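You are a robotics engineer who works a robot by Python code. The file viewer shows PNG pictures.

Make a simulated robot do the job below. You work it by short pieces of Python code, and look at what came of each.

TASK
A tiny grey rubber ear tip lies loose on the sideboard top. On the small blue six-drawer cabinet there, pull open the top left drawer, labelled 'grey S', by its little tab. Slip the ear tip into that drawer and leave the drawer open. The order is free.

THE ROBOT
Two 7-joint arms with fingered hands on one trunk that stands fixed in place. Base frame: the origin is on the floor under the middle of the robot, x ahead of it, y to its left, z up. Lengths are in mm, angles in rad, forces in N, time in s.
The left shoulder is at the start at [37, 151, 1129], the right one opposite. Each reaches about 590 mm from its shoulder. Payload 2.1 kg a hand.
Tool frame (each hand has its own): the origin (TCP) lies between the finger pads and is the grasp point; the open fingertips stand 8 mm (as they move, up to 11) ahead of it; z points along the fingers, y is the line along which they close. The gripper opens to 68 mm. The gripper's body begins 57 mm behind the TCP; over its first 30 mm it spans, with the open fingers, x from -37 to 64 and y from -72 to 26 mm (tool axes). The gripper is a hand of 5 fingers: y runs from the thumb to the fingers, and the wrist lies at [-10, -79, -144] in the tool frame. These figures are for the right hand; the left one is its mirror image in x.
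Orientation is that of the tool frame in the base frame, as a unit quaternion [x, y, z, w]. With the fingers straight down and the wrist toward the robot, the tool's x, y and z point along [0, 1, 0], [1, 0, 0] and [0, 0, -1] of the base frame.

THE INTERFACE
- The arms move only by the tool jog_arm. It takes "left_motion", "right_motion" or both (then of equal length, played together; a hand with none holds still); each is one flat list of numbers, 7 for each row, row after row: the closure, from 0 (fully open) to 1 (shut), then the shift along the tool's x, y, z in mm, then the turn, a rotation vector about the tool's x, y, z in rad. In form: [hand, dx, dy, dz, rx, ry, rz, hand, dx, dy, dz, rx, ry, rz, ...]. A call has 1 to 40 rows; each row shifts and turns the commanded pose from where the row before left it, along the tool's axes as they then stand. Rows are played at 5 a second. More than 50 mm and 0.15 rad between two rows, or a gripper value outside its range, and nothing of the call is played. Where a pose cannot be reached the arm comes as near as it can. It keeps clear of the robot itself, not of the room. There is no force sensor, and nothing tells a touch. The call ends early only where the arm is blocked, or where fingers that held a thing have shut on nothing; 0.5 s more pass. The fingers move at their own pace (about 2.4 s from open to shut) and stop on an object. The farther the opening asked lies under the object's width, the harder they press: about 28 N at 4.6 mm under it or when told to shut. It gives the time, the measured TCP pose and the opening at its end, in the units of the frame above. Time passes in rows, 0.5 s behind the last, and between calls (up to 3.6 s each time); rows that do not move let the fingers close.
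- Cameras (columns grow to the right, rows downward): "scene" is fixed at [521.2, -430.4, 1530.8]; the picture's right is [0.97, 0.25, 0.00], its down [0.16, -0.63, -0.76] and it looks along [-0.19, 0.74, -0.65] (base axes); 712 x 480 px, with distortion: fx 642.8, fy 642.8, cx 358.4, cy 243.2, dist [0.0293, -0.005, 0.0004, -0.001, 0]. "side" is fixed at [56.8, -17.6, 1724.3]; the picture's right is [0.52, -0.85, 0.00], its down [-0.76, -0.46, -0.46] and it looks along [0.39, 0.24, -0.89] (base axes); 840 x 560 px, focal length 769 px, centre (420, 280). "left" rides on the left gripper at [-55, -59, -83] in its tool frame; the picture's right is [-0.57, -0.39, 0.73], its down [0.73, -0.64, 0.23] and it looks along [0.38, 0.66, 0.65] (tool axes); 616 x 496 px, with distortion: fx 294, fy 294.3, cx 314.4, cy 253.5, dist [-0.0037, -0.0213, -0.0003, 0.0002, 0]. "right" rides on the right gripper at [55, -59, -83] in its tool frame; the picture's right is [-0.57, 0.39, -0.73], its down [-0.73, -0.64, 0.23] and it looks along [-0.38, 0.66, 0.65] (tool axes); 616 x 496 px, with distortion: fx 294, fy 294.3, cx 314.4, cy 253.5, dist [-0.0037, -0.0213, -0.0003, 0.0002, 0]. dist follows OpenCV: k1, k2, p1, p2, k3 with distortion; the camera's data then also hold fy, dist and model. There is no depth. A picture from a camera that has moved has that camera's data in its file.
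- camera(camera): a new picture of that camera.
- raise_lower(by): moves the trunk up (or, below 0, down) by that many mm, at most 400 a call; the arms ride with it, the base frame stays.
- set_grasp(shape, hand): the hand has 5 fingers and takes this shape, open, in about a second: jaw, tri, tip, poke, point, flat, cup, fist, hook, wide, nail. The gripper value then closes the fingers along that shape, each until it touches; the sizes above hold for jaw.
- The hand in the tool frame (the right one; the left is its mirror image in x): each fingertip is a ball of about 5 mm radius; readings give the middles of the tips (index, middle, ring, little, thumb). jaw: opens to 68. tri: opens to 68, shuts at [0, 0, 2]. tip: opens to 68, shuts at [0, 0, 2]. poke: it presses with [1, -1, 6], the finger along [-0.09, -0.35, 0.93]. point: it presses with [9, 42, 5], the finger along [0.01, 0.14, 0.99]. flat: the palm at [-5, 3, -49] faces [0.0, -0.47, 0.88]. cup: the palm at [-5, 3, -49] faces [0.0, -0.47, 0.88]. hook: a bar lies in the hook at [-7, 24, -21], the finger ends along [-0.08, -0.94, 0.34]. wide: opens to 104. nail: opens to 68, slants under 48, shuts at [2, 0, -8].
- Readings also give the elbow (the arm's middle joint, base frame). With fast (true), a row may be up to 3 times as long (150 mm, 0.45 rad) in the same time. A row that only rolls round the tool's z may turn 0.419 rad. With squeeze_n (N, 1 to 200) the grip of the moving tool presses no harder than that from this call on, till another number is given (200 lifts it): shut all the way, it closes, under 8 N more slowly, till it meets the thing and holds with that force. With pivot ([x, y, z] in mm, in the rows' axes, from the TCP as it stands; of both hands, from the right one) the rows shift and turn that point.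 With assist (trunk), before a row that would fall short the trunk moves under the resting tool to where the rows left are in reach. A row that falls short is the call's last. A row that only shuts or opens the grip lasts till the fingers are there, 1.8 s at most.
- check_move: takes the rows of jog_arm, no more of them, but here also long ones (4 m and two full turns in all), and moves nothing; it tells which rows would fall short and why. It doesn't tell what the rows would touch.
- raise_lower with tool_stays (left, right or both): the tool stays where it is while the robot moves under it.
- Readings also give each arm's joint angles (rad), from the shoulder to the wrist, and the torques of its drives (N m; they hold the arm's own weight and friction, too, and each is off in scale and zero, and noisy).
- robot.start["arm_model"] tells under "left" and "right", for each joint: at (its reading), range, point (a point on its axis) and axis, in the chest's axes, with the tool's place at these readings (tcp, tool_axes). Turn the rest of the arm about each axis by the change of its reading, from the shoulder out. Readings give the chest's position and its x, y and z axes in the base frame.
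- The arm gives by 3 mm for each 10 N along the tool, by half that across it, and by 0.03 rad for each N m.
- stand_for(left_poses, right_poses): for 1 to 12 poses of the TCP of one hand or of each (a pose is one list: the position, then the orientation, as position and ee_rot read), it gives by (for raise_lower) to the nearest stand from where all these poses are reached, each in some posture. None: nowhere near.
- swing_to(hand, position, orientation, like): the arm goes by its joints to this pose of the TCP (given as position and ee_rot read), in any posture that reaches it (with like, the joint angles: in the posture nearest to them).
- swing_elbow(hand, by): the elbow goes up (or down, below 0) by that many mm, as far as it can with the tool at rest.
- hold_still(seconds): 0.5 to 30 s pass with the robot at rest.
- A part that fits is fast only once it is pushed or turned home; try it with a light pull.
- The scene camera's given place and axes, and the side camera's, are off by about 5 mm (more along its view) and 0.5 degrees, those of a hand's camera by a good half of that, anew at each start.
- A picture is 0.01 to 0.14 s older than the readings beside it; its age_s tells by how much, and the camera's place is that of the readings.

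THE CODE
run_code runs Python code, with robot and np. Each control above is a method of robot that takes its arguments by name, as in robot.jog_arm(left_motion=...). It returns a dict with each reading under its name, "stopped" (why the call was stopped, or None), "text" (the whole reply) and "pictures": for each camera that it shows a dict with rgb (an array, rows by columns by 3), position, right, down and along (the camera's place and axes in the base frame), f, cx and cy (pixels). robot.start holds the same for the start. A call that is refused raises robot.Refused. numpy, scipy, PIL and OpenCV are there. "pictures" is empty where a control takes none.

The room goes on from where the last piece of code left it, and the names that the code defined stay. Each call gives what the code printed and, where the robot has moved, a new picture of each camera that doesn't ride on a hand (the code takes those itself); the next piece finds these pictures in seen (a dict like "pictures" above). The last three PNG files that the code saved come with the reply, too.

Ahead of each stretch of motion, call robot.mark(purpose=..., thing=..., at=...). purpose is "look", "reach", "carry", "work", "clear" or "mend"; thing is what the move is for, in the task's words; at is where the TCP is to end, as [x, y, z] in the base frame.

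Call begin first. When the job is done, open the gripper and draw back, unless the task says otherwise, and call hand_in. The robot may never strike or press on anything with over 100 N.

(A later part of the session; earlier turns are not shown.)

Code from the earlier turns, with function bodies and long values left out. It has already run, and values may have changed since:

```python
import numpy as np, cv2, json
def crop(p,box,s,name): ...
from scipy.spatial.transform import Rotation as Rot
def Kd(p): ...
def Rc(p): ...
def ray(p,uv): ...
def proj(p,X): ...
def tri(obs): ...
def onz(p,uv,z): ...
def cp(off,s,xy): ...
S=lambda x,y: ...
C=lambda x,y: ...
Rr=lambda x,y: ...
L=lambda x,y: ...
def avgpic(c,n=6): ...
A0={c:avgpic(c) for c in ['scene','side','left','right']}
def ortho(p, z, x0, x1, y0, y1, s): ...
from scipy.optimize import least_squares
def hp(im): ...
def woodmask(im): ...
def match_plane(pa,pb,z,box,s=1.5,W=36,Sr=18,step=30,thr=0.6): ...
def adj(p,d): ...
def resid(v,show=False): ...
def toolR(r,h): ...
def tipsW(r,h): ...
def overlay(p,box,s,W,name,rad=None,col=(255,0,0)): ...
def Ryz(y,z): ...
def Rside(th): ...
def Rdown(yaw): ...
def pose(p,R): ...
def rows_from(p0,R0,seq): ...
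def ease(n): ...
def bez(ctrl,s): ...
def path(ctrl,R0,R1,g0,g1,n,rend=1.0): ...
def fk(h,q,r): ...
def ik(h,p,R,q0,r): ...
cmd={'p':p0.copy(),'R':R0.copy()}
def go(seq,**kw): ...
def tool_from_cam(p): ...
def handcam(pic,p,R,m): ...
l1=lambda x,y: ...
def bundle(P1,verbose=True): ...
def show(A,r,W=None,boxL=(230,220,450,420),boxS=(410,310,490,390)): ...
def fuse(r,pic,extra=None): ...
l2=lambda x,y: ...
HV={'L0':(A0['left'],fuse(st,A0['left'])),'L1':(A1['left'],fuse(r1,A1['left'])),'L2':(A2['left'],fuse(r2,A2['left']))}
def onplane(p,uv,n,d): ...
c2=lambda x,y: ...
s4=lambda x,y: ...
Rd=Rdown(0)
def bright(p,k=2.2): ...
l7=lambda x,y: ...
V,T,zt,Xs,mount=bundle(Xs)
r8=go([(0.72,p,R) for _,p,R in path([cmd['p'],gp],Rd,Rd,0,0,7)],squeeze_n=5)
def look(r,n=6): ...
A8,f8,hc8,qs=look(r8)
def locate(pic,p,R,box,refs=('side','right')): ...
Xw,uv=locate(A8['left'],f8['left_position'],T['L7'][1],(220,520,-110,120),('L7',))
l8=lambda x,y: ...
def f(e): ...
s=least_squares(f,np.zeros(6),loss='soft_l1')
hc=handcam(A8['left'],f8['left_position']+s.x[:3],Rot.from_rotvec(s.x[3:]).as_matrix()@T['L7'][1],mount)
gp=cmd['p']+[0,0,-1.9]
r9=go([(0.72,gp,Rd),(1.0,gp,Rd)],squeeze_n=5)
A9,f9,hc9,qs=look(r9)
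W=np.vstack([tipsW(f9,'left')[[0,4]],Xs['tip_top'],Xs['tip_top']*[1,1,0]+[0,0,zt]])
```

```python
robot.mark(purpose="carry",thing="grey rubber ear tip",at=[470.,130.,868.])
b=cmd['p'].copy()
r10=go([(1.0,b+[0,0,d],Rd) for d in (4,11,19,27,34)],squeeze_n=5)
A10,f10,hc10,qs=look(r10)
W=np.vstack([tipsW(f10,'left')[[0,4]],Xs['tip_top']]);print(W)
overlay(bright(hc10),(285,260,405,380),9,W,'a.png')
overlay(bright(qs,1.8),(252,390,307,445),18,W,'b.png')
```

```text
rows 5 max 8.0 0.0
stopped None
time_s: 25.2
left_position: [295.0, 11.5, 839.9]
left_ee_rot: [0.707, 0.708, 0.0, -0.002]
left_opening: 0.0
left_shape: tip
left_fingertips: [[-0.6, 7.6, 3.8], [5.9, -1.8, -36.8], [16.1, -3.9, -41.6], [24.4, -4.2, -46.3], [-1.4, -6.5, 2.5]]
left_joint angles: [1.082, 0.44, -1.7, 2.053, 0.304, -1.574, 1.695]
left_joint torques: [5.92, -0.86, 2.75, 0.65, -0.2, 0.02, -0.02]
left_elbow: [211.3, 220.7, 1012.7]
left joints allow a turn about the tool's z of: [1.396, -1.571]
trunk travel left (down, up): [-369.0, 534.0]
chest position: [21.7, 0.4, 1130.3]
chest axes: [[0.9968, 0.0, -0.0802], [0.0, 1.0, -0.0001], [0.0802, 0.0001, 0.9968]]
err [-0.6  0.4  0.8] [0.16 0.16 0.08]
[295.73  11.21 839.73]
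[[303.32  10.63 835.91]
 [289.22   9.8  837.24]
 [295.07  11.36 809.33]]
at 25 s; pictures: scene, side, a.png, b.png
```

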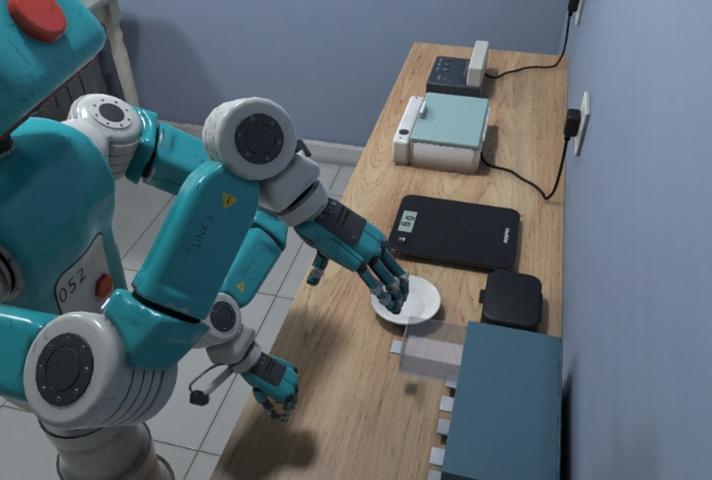

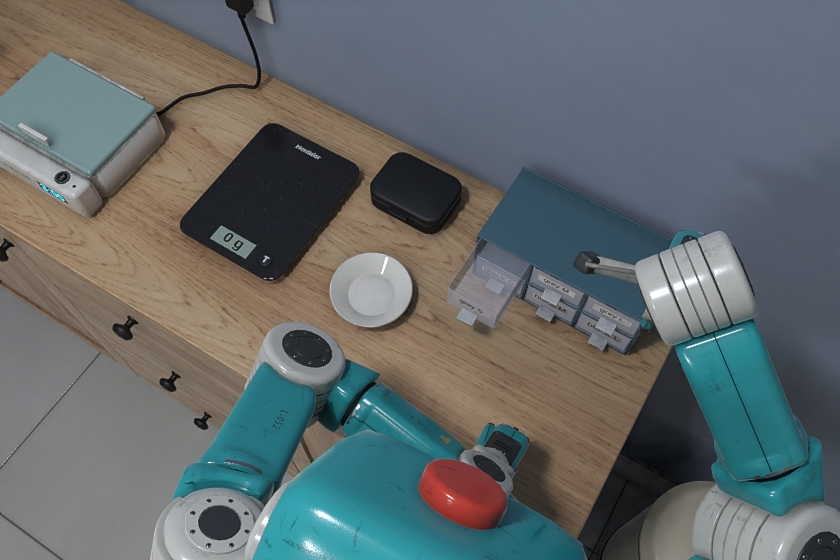

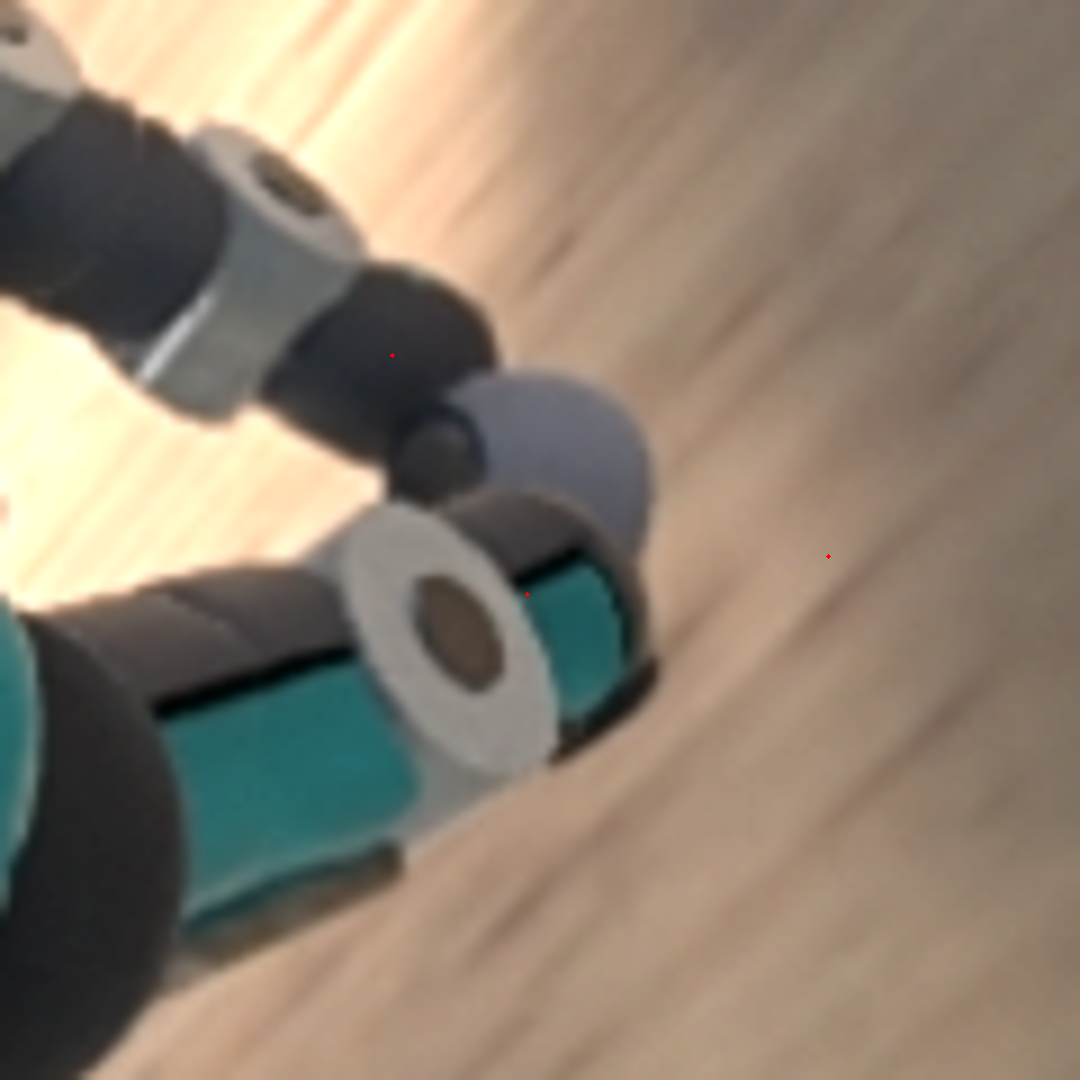

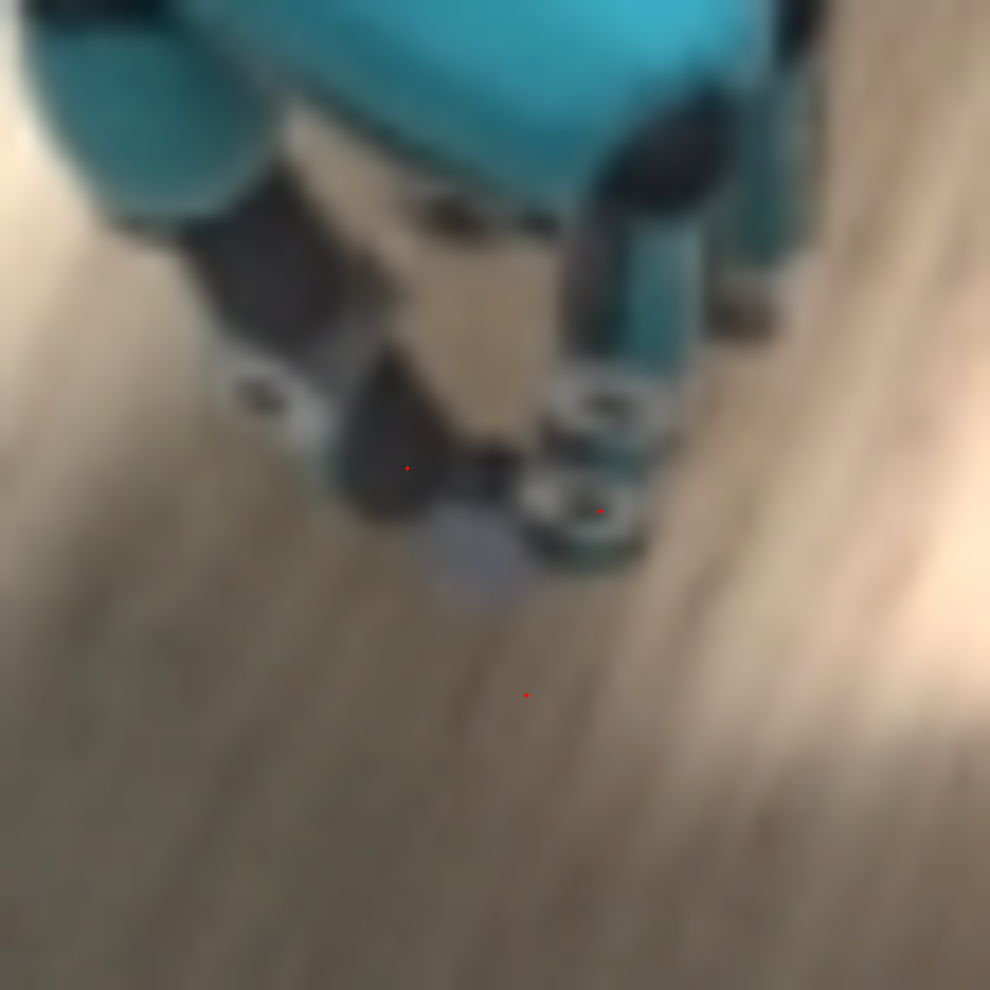

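```python
b=cmd['p'].copy();tgt=np.array([468,127,869.])
ctrl=[b,b+[15,10,105],[468,127,985],[468,127,940],tgt]
sd=np.linspace(0,1,400);C_=np.array([bez(ctrl,s) for s in sd]);Ls=np.r_[0,np.cumsum(np.linalg.norm(np.diff(C_,axis=0),axis=1))]
seq=[(1.0,bez(ctrl,np.interp(s*Ls[-1],Ls,sd)),Rd) for s in ease(22)]
print(np.round([p for _,p,_ in seq]))
ck=robot.check_move(left_motion=rows_from(cmd['p'],cmd['R'],seq))['text'];print(ck)
ok=all(p[2]>916 or p[0]<385 or np.linalg.norm(p[:2]-tgt[:2])<max(1.5,(p[2]-880)*0.5) for _,p,_ in seq);print(ok)
if ck.startswith('every') and ok:
    robot.mark(purpose="carry",thing="grey rubber ear tip into the drawer 'grey S'",at=[float(a) for a in tgt])
    r11=go(seq,squeeze_n=5)
    A11,f11,hc11,qs=look(r11)
    crop(A11['left'],(0,0,616,496),2,'a.png');crop(A11['scene'],(380,290,490,400),9,'b.png')
    A11['right']=avgpic('right',4);crop(A11['right'],(0,60,160,260),5,'c.png')
```

```text
[[296.  11. 841.]
 [297.  12. 845.]
 [299.  13. 853.]
 [302.  15. 863.]
 [307.  19. 874.]
 [315.  24. 887.]
 [325.  31. 900.]
 [338.  40. 912.]
 [353.  49. 923.]
 [369.  60. 933.]
 [386.  72. 940.]
 [404.  84. 945.]
 [422.  96. 947.]
 [439. 107. 945.]
 [453. 117. 936.]
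 [462. 123. 922.]
 [466. 126. 907.]
 [468. 127. 894.]
 [468. 127. 883.]
 [468. 127. 875.]
 [468. 127. 871.]
 [468. 127. 869.]]
every row is in reach
left fingertips at the last pose, as now bent (base frame): [[475.0, 126.0, 866.0], [466.0, 133.0, 907.0], [464.0, 143.0, 912.0], [464.0, 151.0, 916.0], [461.0, 126.0, 868.0]]
True
rows 22 max 22.2 0.0
stopped None
time_s: 30.8
left_position: [467.9, 125.3, 871.1]
left_ee_rot: [0.707, 0.708, 0.002, -0.001]
left_opening: 0.0
left_shape: tip
left_fingertips: [[-0.6, 7.6, 3.8], [5.9, -1.8, -36.8], [16.1, -3.9, -41.6], [24.4, -4.2, -46.3], [-0.7, -6.2, 1.7]]
left_joint angles: [1.26, 0.579, -1.445, 1.304, 0.759, -0.953, 0.939]
left_joint torques: [8.14, 0.05, 3.26, 0.38, -0.02, 0.2, -0.07]
left_elbow: [221.8, 246.4, 1058.4]
left joints allow a turn about the tool's z of: [1.047, -1.222]
trunk travel left (down, up): [-369.0, 534.0]
chest position: [23.5, 0.5, 1130.4]
chest axes: [[0.9968, -0.0001, -0.0804], [0.0, 1.0, -0.0006], [0.0804, 0.0006, 0.9968]]
err [-0.1 -1.7  2.1] [ 0.24 -0.08  0.08]
[467.91 126.68 870.47]
at 31 s; pictures: scene, side, a.png, b.png, c.png
```

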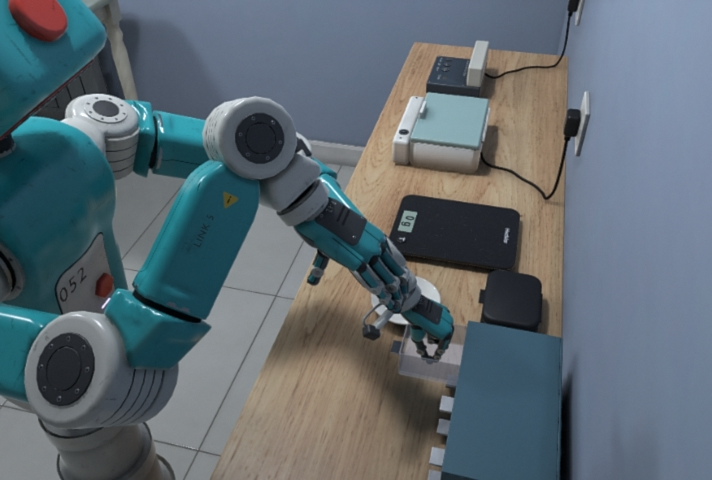

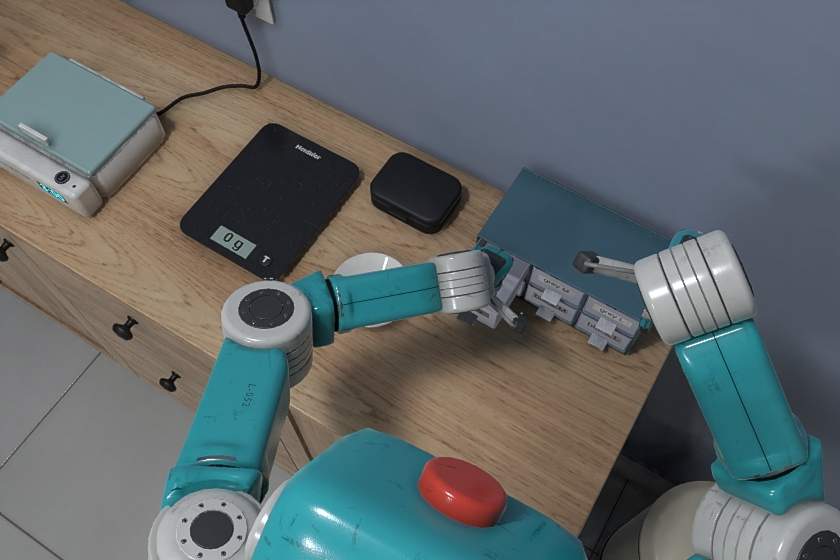

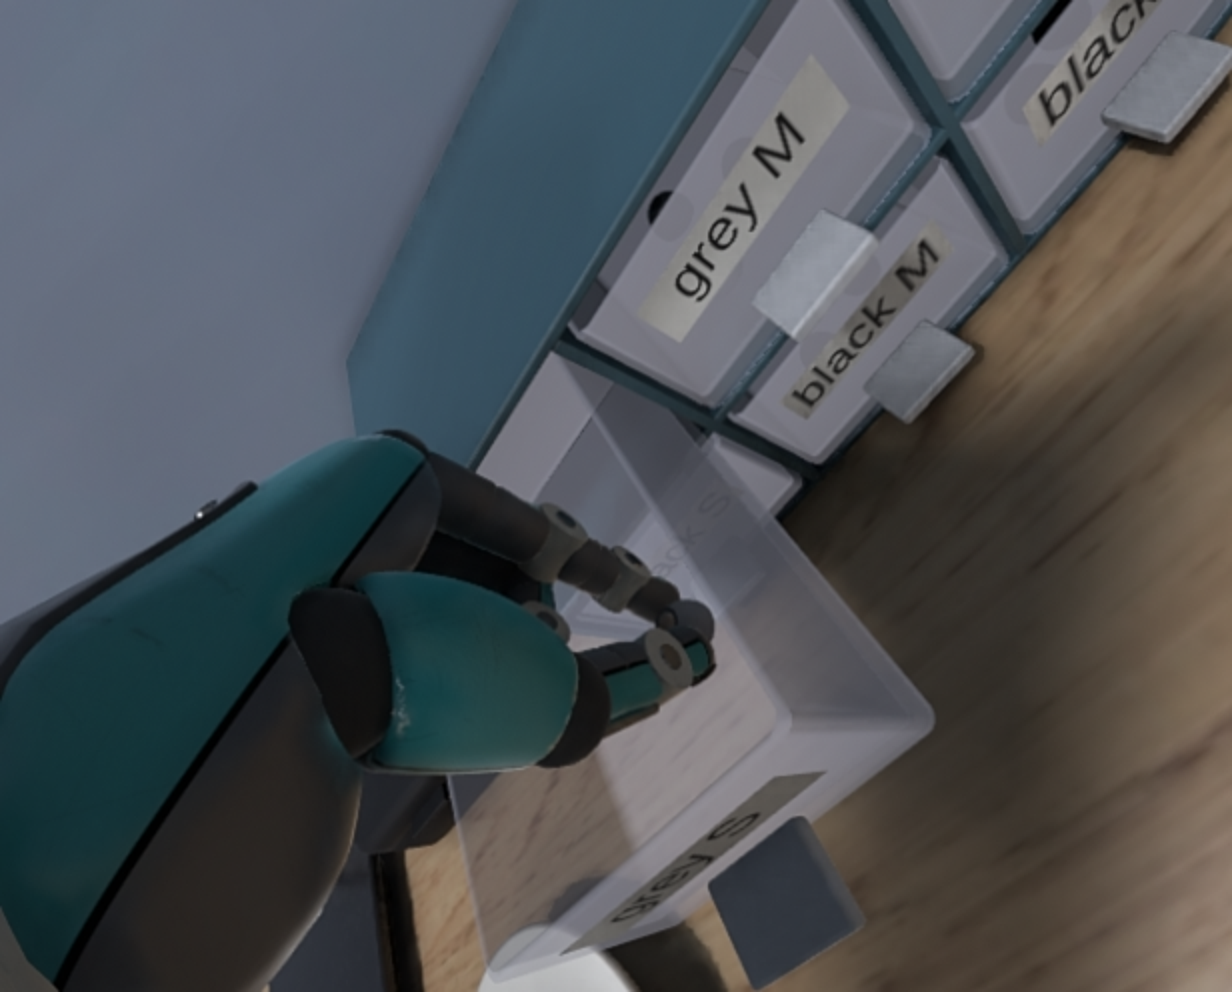

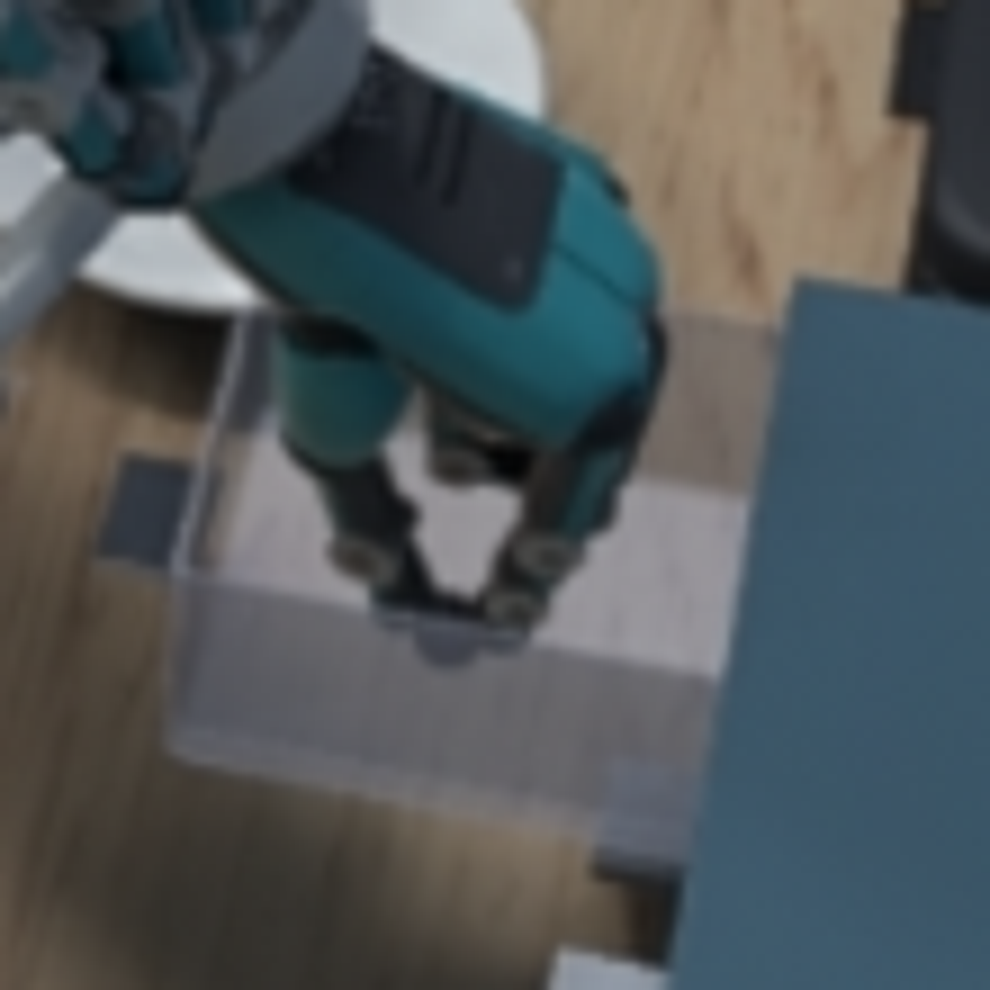

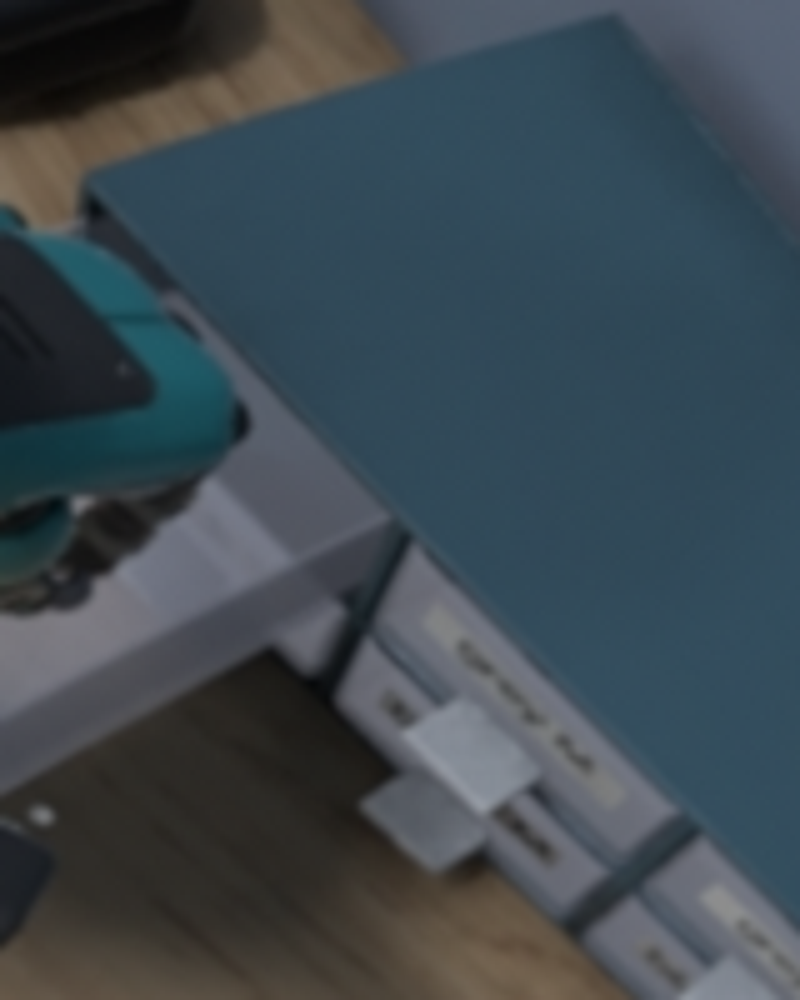

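```python
t2=cmd['p']+[0,0,-3.5]
robot.mark(purpose="carry",thing="grey rubber ear tip into the drawer 'grey S'",at=[float(a) for a in t2])
r12=go([(1.0,cmd['p']+[0,0,-2],Rd),(1.0,t2,Rd),(0.75,t2,Rd)])
A12,f12,hc12,qs=look(r12)
crop(A12['left'],(200,200,500,496),4,'a.png');crop(A12['scene'],(380,290,490,400),9,'b.png')
```

```text
rows 3 max 2.0 0.0
stopped None
time_s: 32.5
left_position: [468.8, 125.8, 867.3]
left_ee_rot: [0.707, 0.708, 0.002, -0.001]
left_opening: 16.9
left_shape: tip
left_fingertips: [[-0.2, 13.5, 2.8], [5.3, -3.5, -32.0], [16.0, -5.2, -38.3], [23.7, -4.8, -42.4], [0.1, -14.1, 2.1]]
left_joint angles: [1.251, 0.574, -1.445, 1.292, 0.754, -0.942, 0.937]
left_joint torques: [8.8, 0.42, 3.35, 0.39, -0.12, 0.15, 0.0]
left_elbow: [219.7, 247.1, 1055.4]
left joints allow a turn about the tool's z of: [1.047, -1.222]
trunk travel left (down, up): [-369.0, 534.0]
chest position: [23.6, 0.4, 1130.4]
chest axes: [[0.9968, 0.0, -0.0805], [0.0, 1.0, -0.0006], [0.0805, 0.0006, 0.9968]]
err [ 0.8 -1.2  1.8] [ 0.24 -0.08  0.08]
[468.58 126.81 866.57]
at 32 s; pictures: scene, side, a.png, b.png
```

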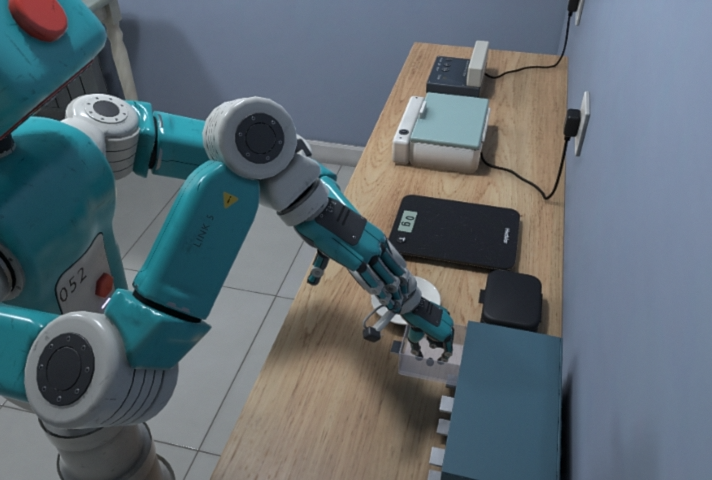

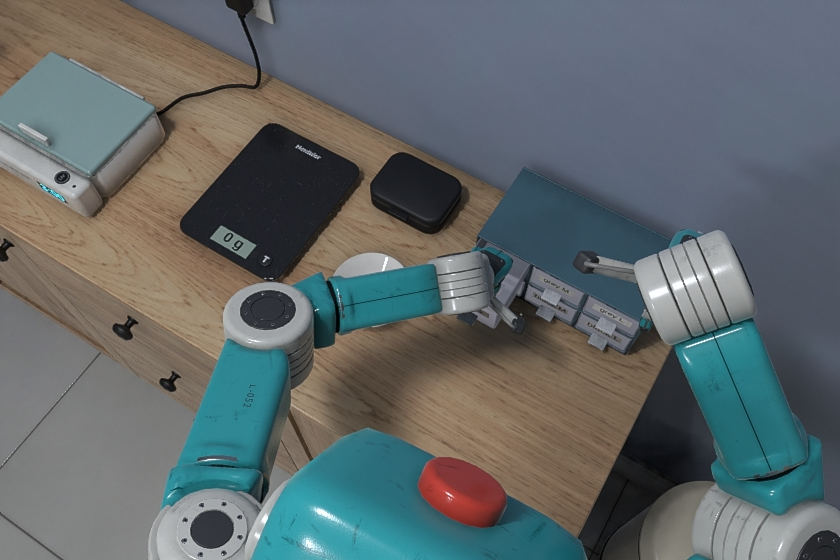

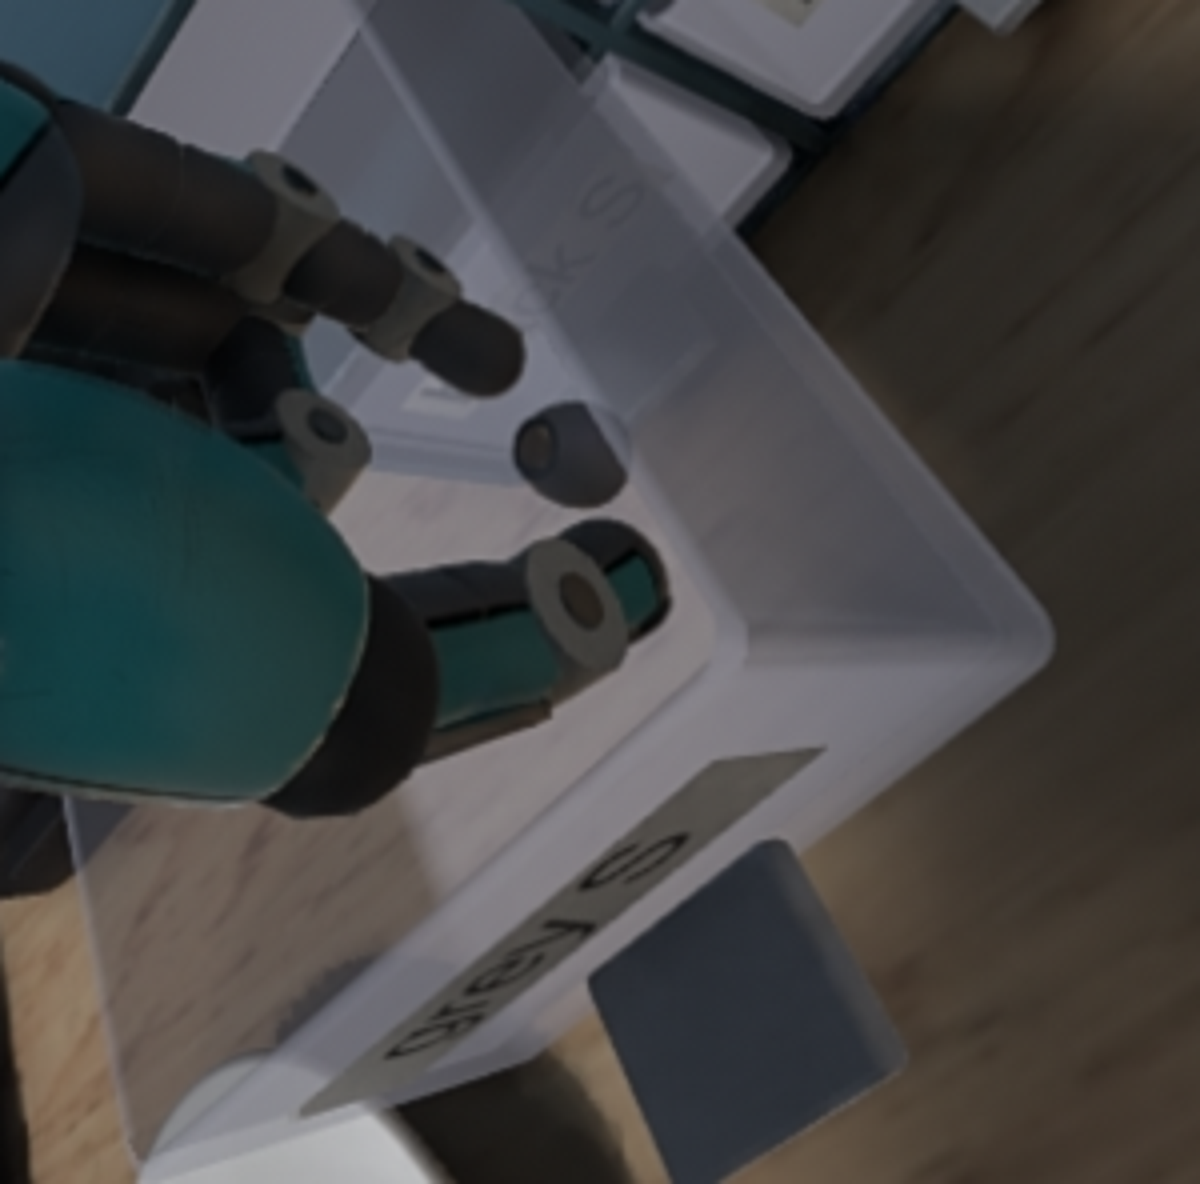

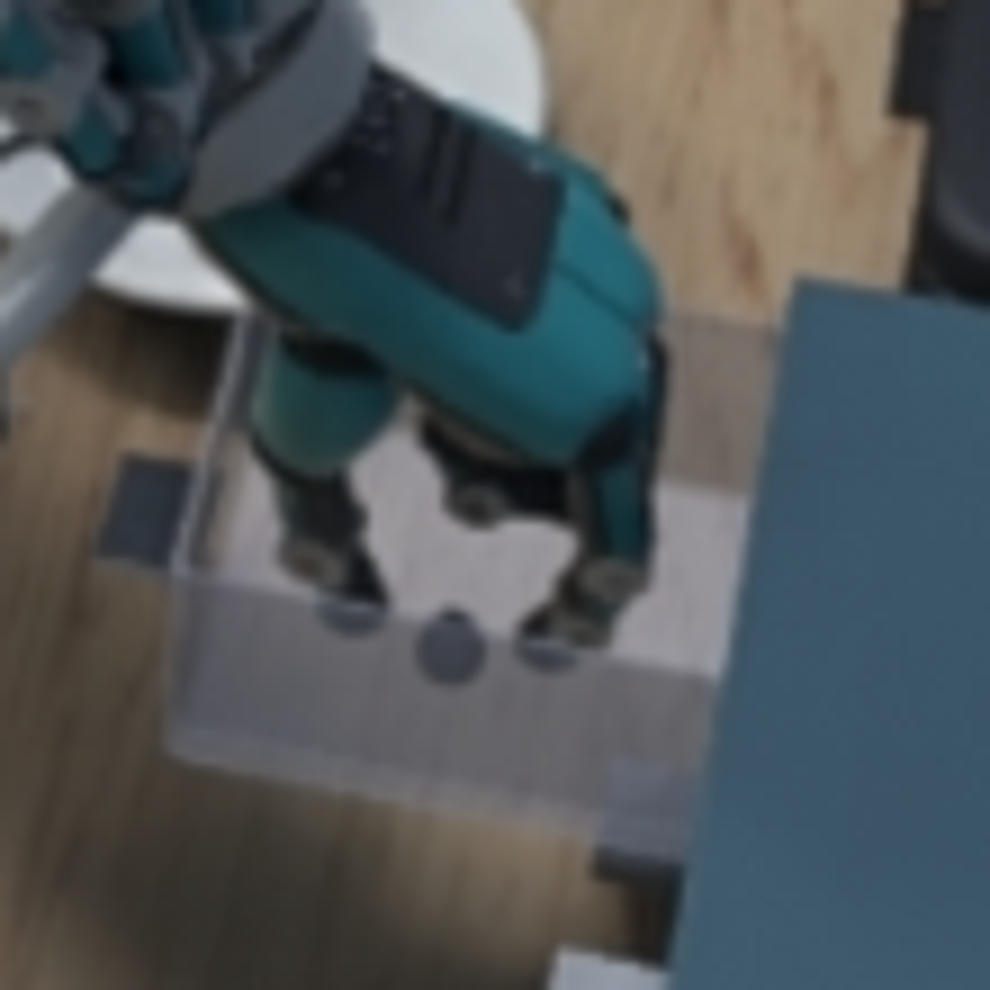

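```python
b=cmd['p'].copy();end=np.array([385,185,1010.])
ctrl=[b,b+[0,0,60],b+[0,0,115],end]
C_=np.array([bez(ctrl,s) for s in sd]);Ls=np.r_[0,np.cumsum(np.linalg.norm(np.diff(C_,axis=0),axis=1))]
ps=[bez(ctrl,np.interp(s*Ls[-1],Ls,sd)) for s in ease(15)]
seq=[(float(np.interp(p[2],[918,990],[0.75,0])),p,Rd) for p in ps]
print(np.round(ps))
ck=robot.check_move(left_motion=rows_from(cmd['p'],cmd['R'],seq))['text'];print(ck)
if ck.startswith('every'):
    robot.mark(purpose="clear",thing="drawer 'grey S' with the ear tip in it",at=[float(a) for a in end])
    r13=go(seq)
    F={c:avgpic(c,4) for c in ['scene','side','left','right']}
    crop(F['side'],(420,200,660,370),5,'a.png');crop(F['left'],(0,0,616,496),2,'b.png');crop(F['scene'],(380,290,490,400),9,'c.png')
```

```text
[[ 468.  127.  868.]
 [ 468.  127.  874.]
 [ 468.  127.  884.]
 [ 467.  127.  898.]
 [ 466.  128.  914.]
 [ 463.  131.  933.]
 [ 457.  135.  951.]
 [ 447.  142.  968.]
 [ 435.  150.  982.]
 [ 422.  159.  992.]
 [ 410.  168.  999.]
 [ 400.  175. 1004.]
 [ 392.  180. 1008.]
 [ 387.  184. 1009.]
 [ 385.  185. 1010.]]
every row is in reach
left fingertips at the last pose, as now bent (base frame): [[399.0, 185.0, 1008.0], [382.0, 191.0, 1043.0], [380.0, 201.0, 1049.0], [380.0, 209.0, 1054.0], [371.0, 185.0, 1009.0]]
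rows 15 max 20.4 0.0
stopped None
time_s: 36.0
left_position: [384.3, 186.3, 1011.6]
left_ee_rot: [0.707, 0.708, 0.002, -0.001]
left_opening: 63.9
left_shape: tip
left_fingertips: [[0.0, 37.0, 1.6], [5.5, -3.4, -31.6], [16.3, -5.3, -36.3], [24.0, -5.2, -41.2], [-0.2, -39.8, 1.4]]
left_joint angles: [1.513, 1.103, -1.279, 2.018, 1.077, -1.347, 0.92]
left_joint torques: [6.44, -0.43, 3.67, 0.04, -0.11, 0.15, -0.04]
left_elbow: [156.0, 336.7, 1120.3]
left joints allow a turn about the tool's z of: [2.269, -2.793]
trunk travel left (down, up): [-369.0, 534.0]
chest position: [22.6, 0.8, 1130.3]
chest axes: [[0.9968, -0.0001, -0.08], [0.0, 1.0, -0.0011], [0.08, 0.0011, 0.9968]]
err [-0.7  1.3  1.6] [ 0.24 -0.08  0.08]
at 36 s; pictures: scene, side, a.png, b.png, c.png
```

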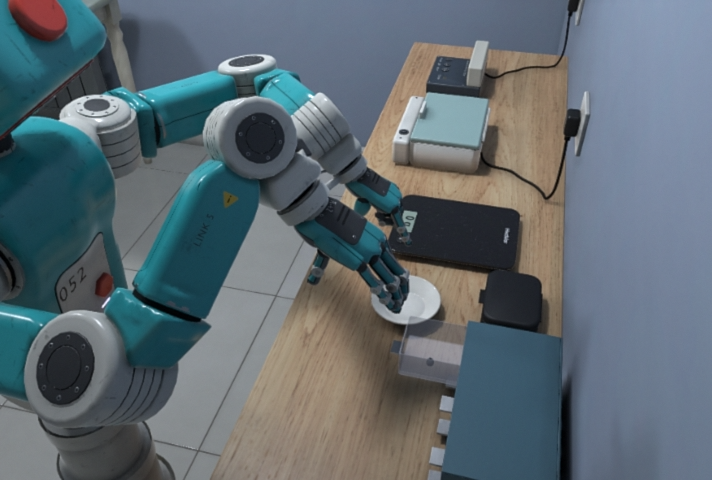

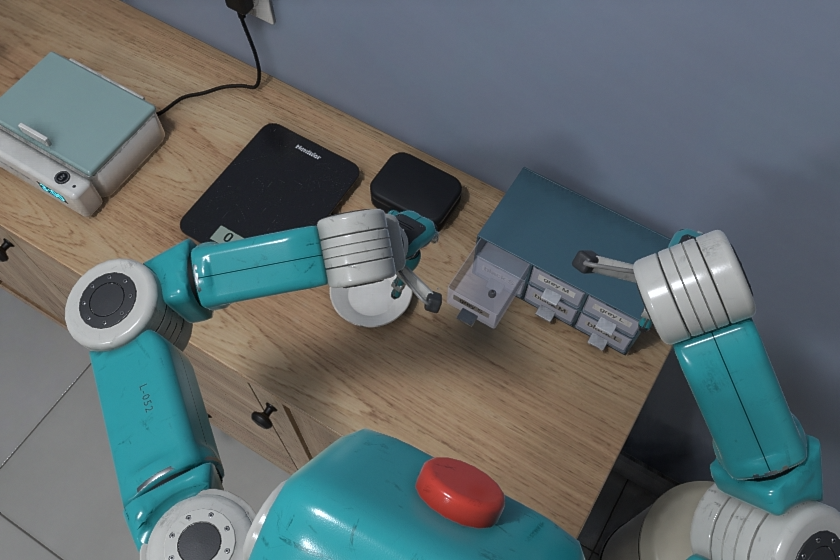

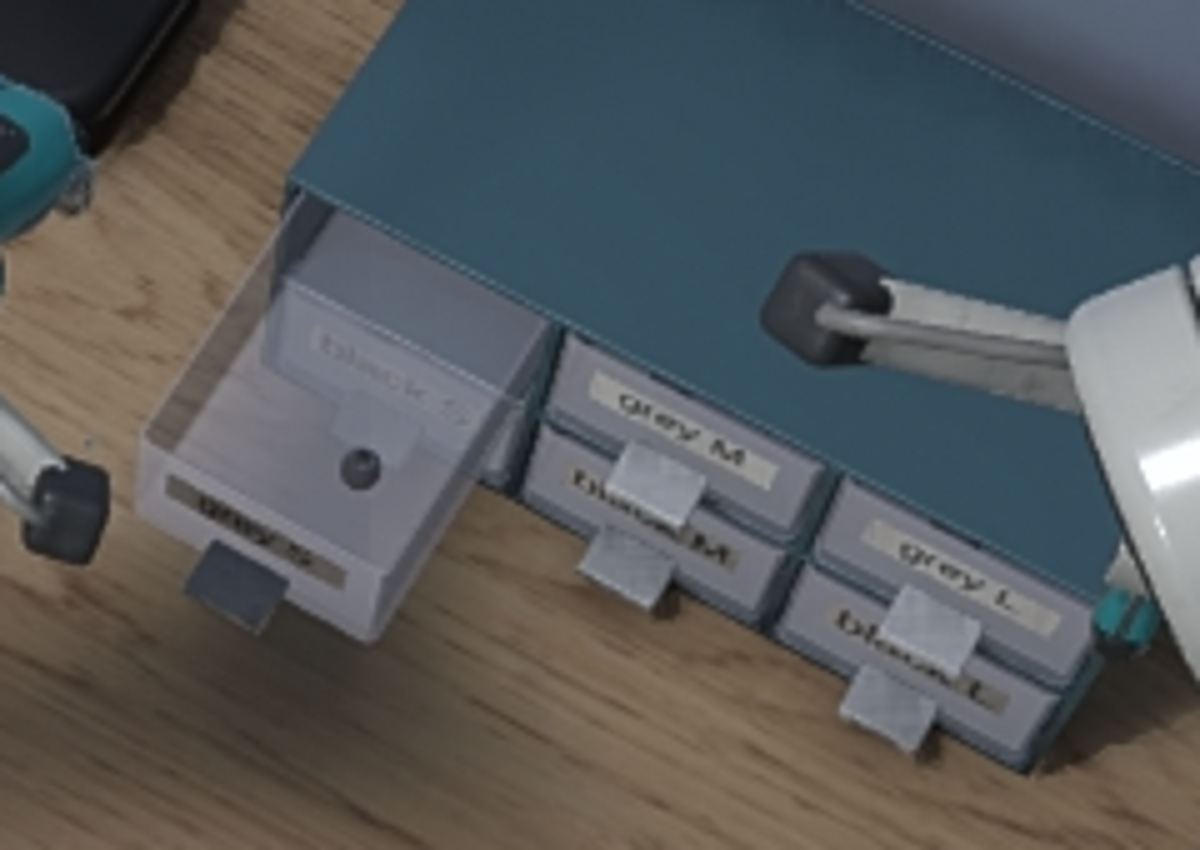

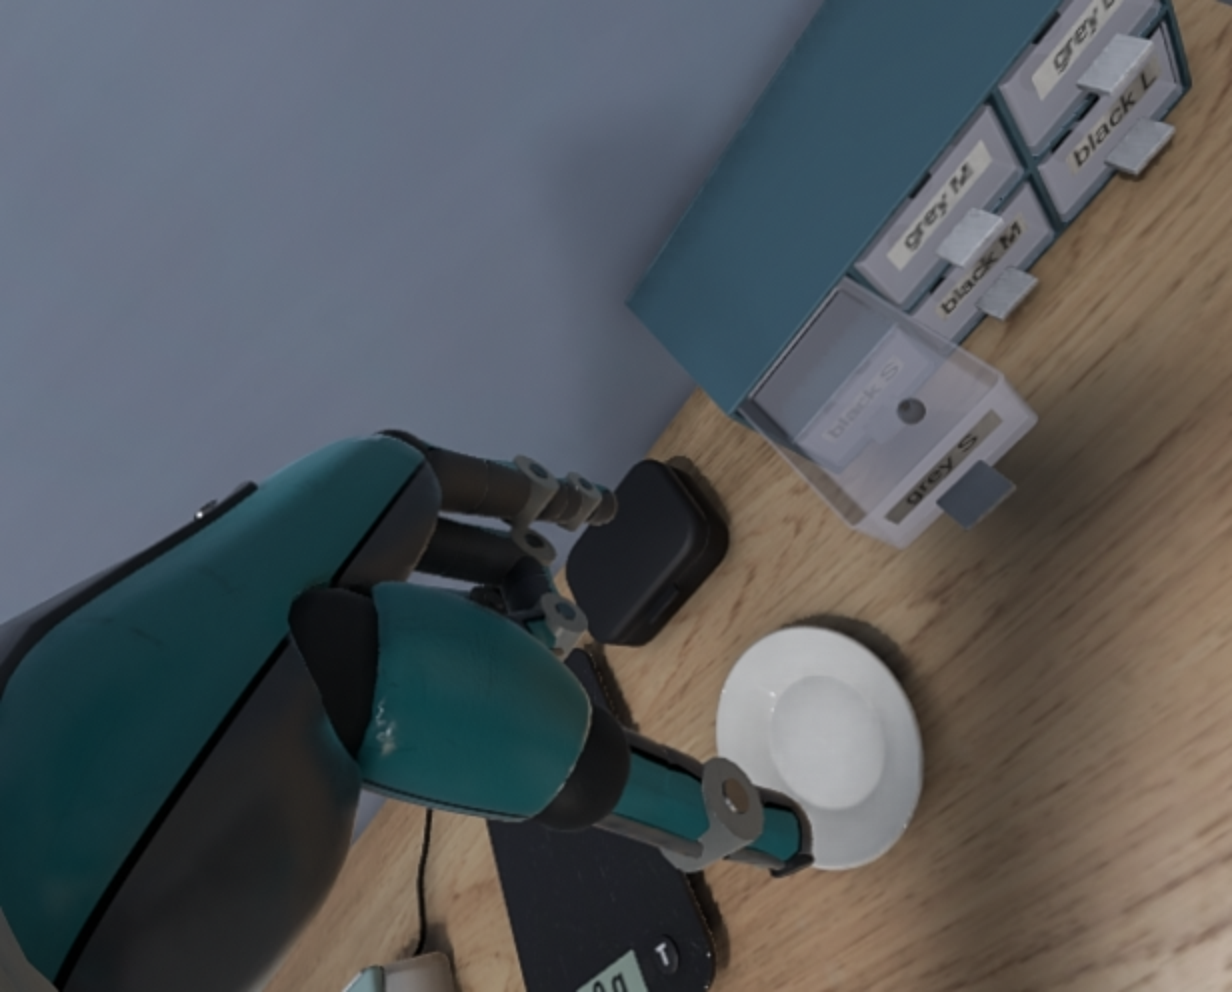

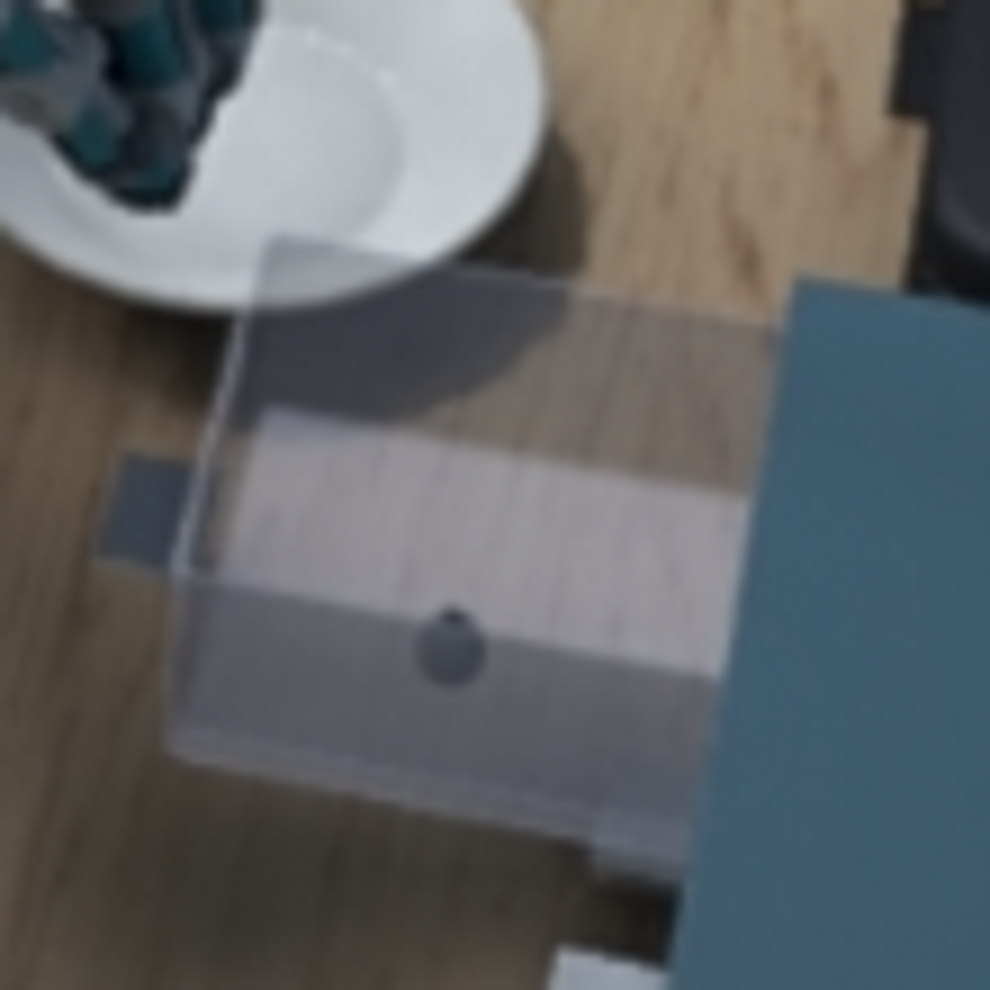

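Request:
hand_in()

```text
Handed in.
```

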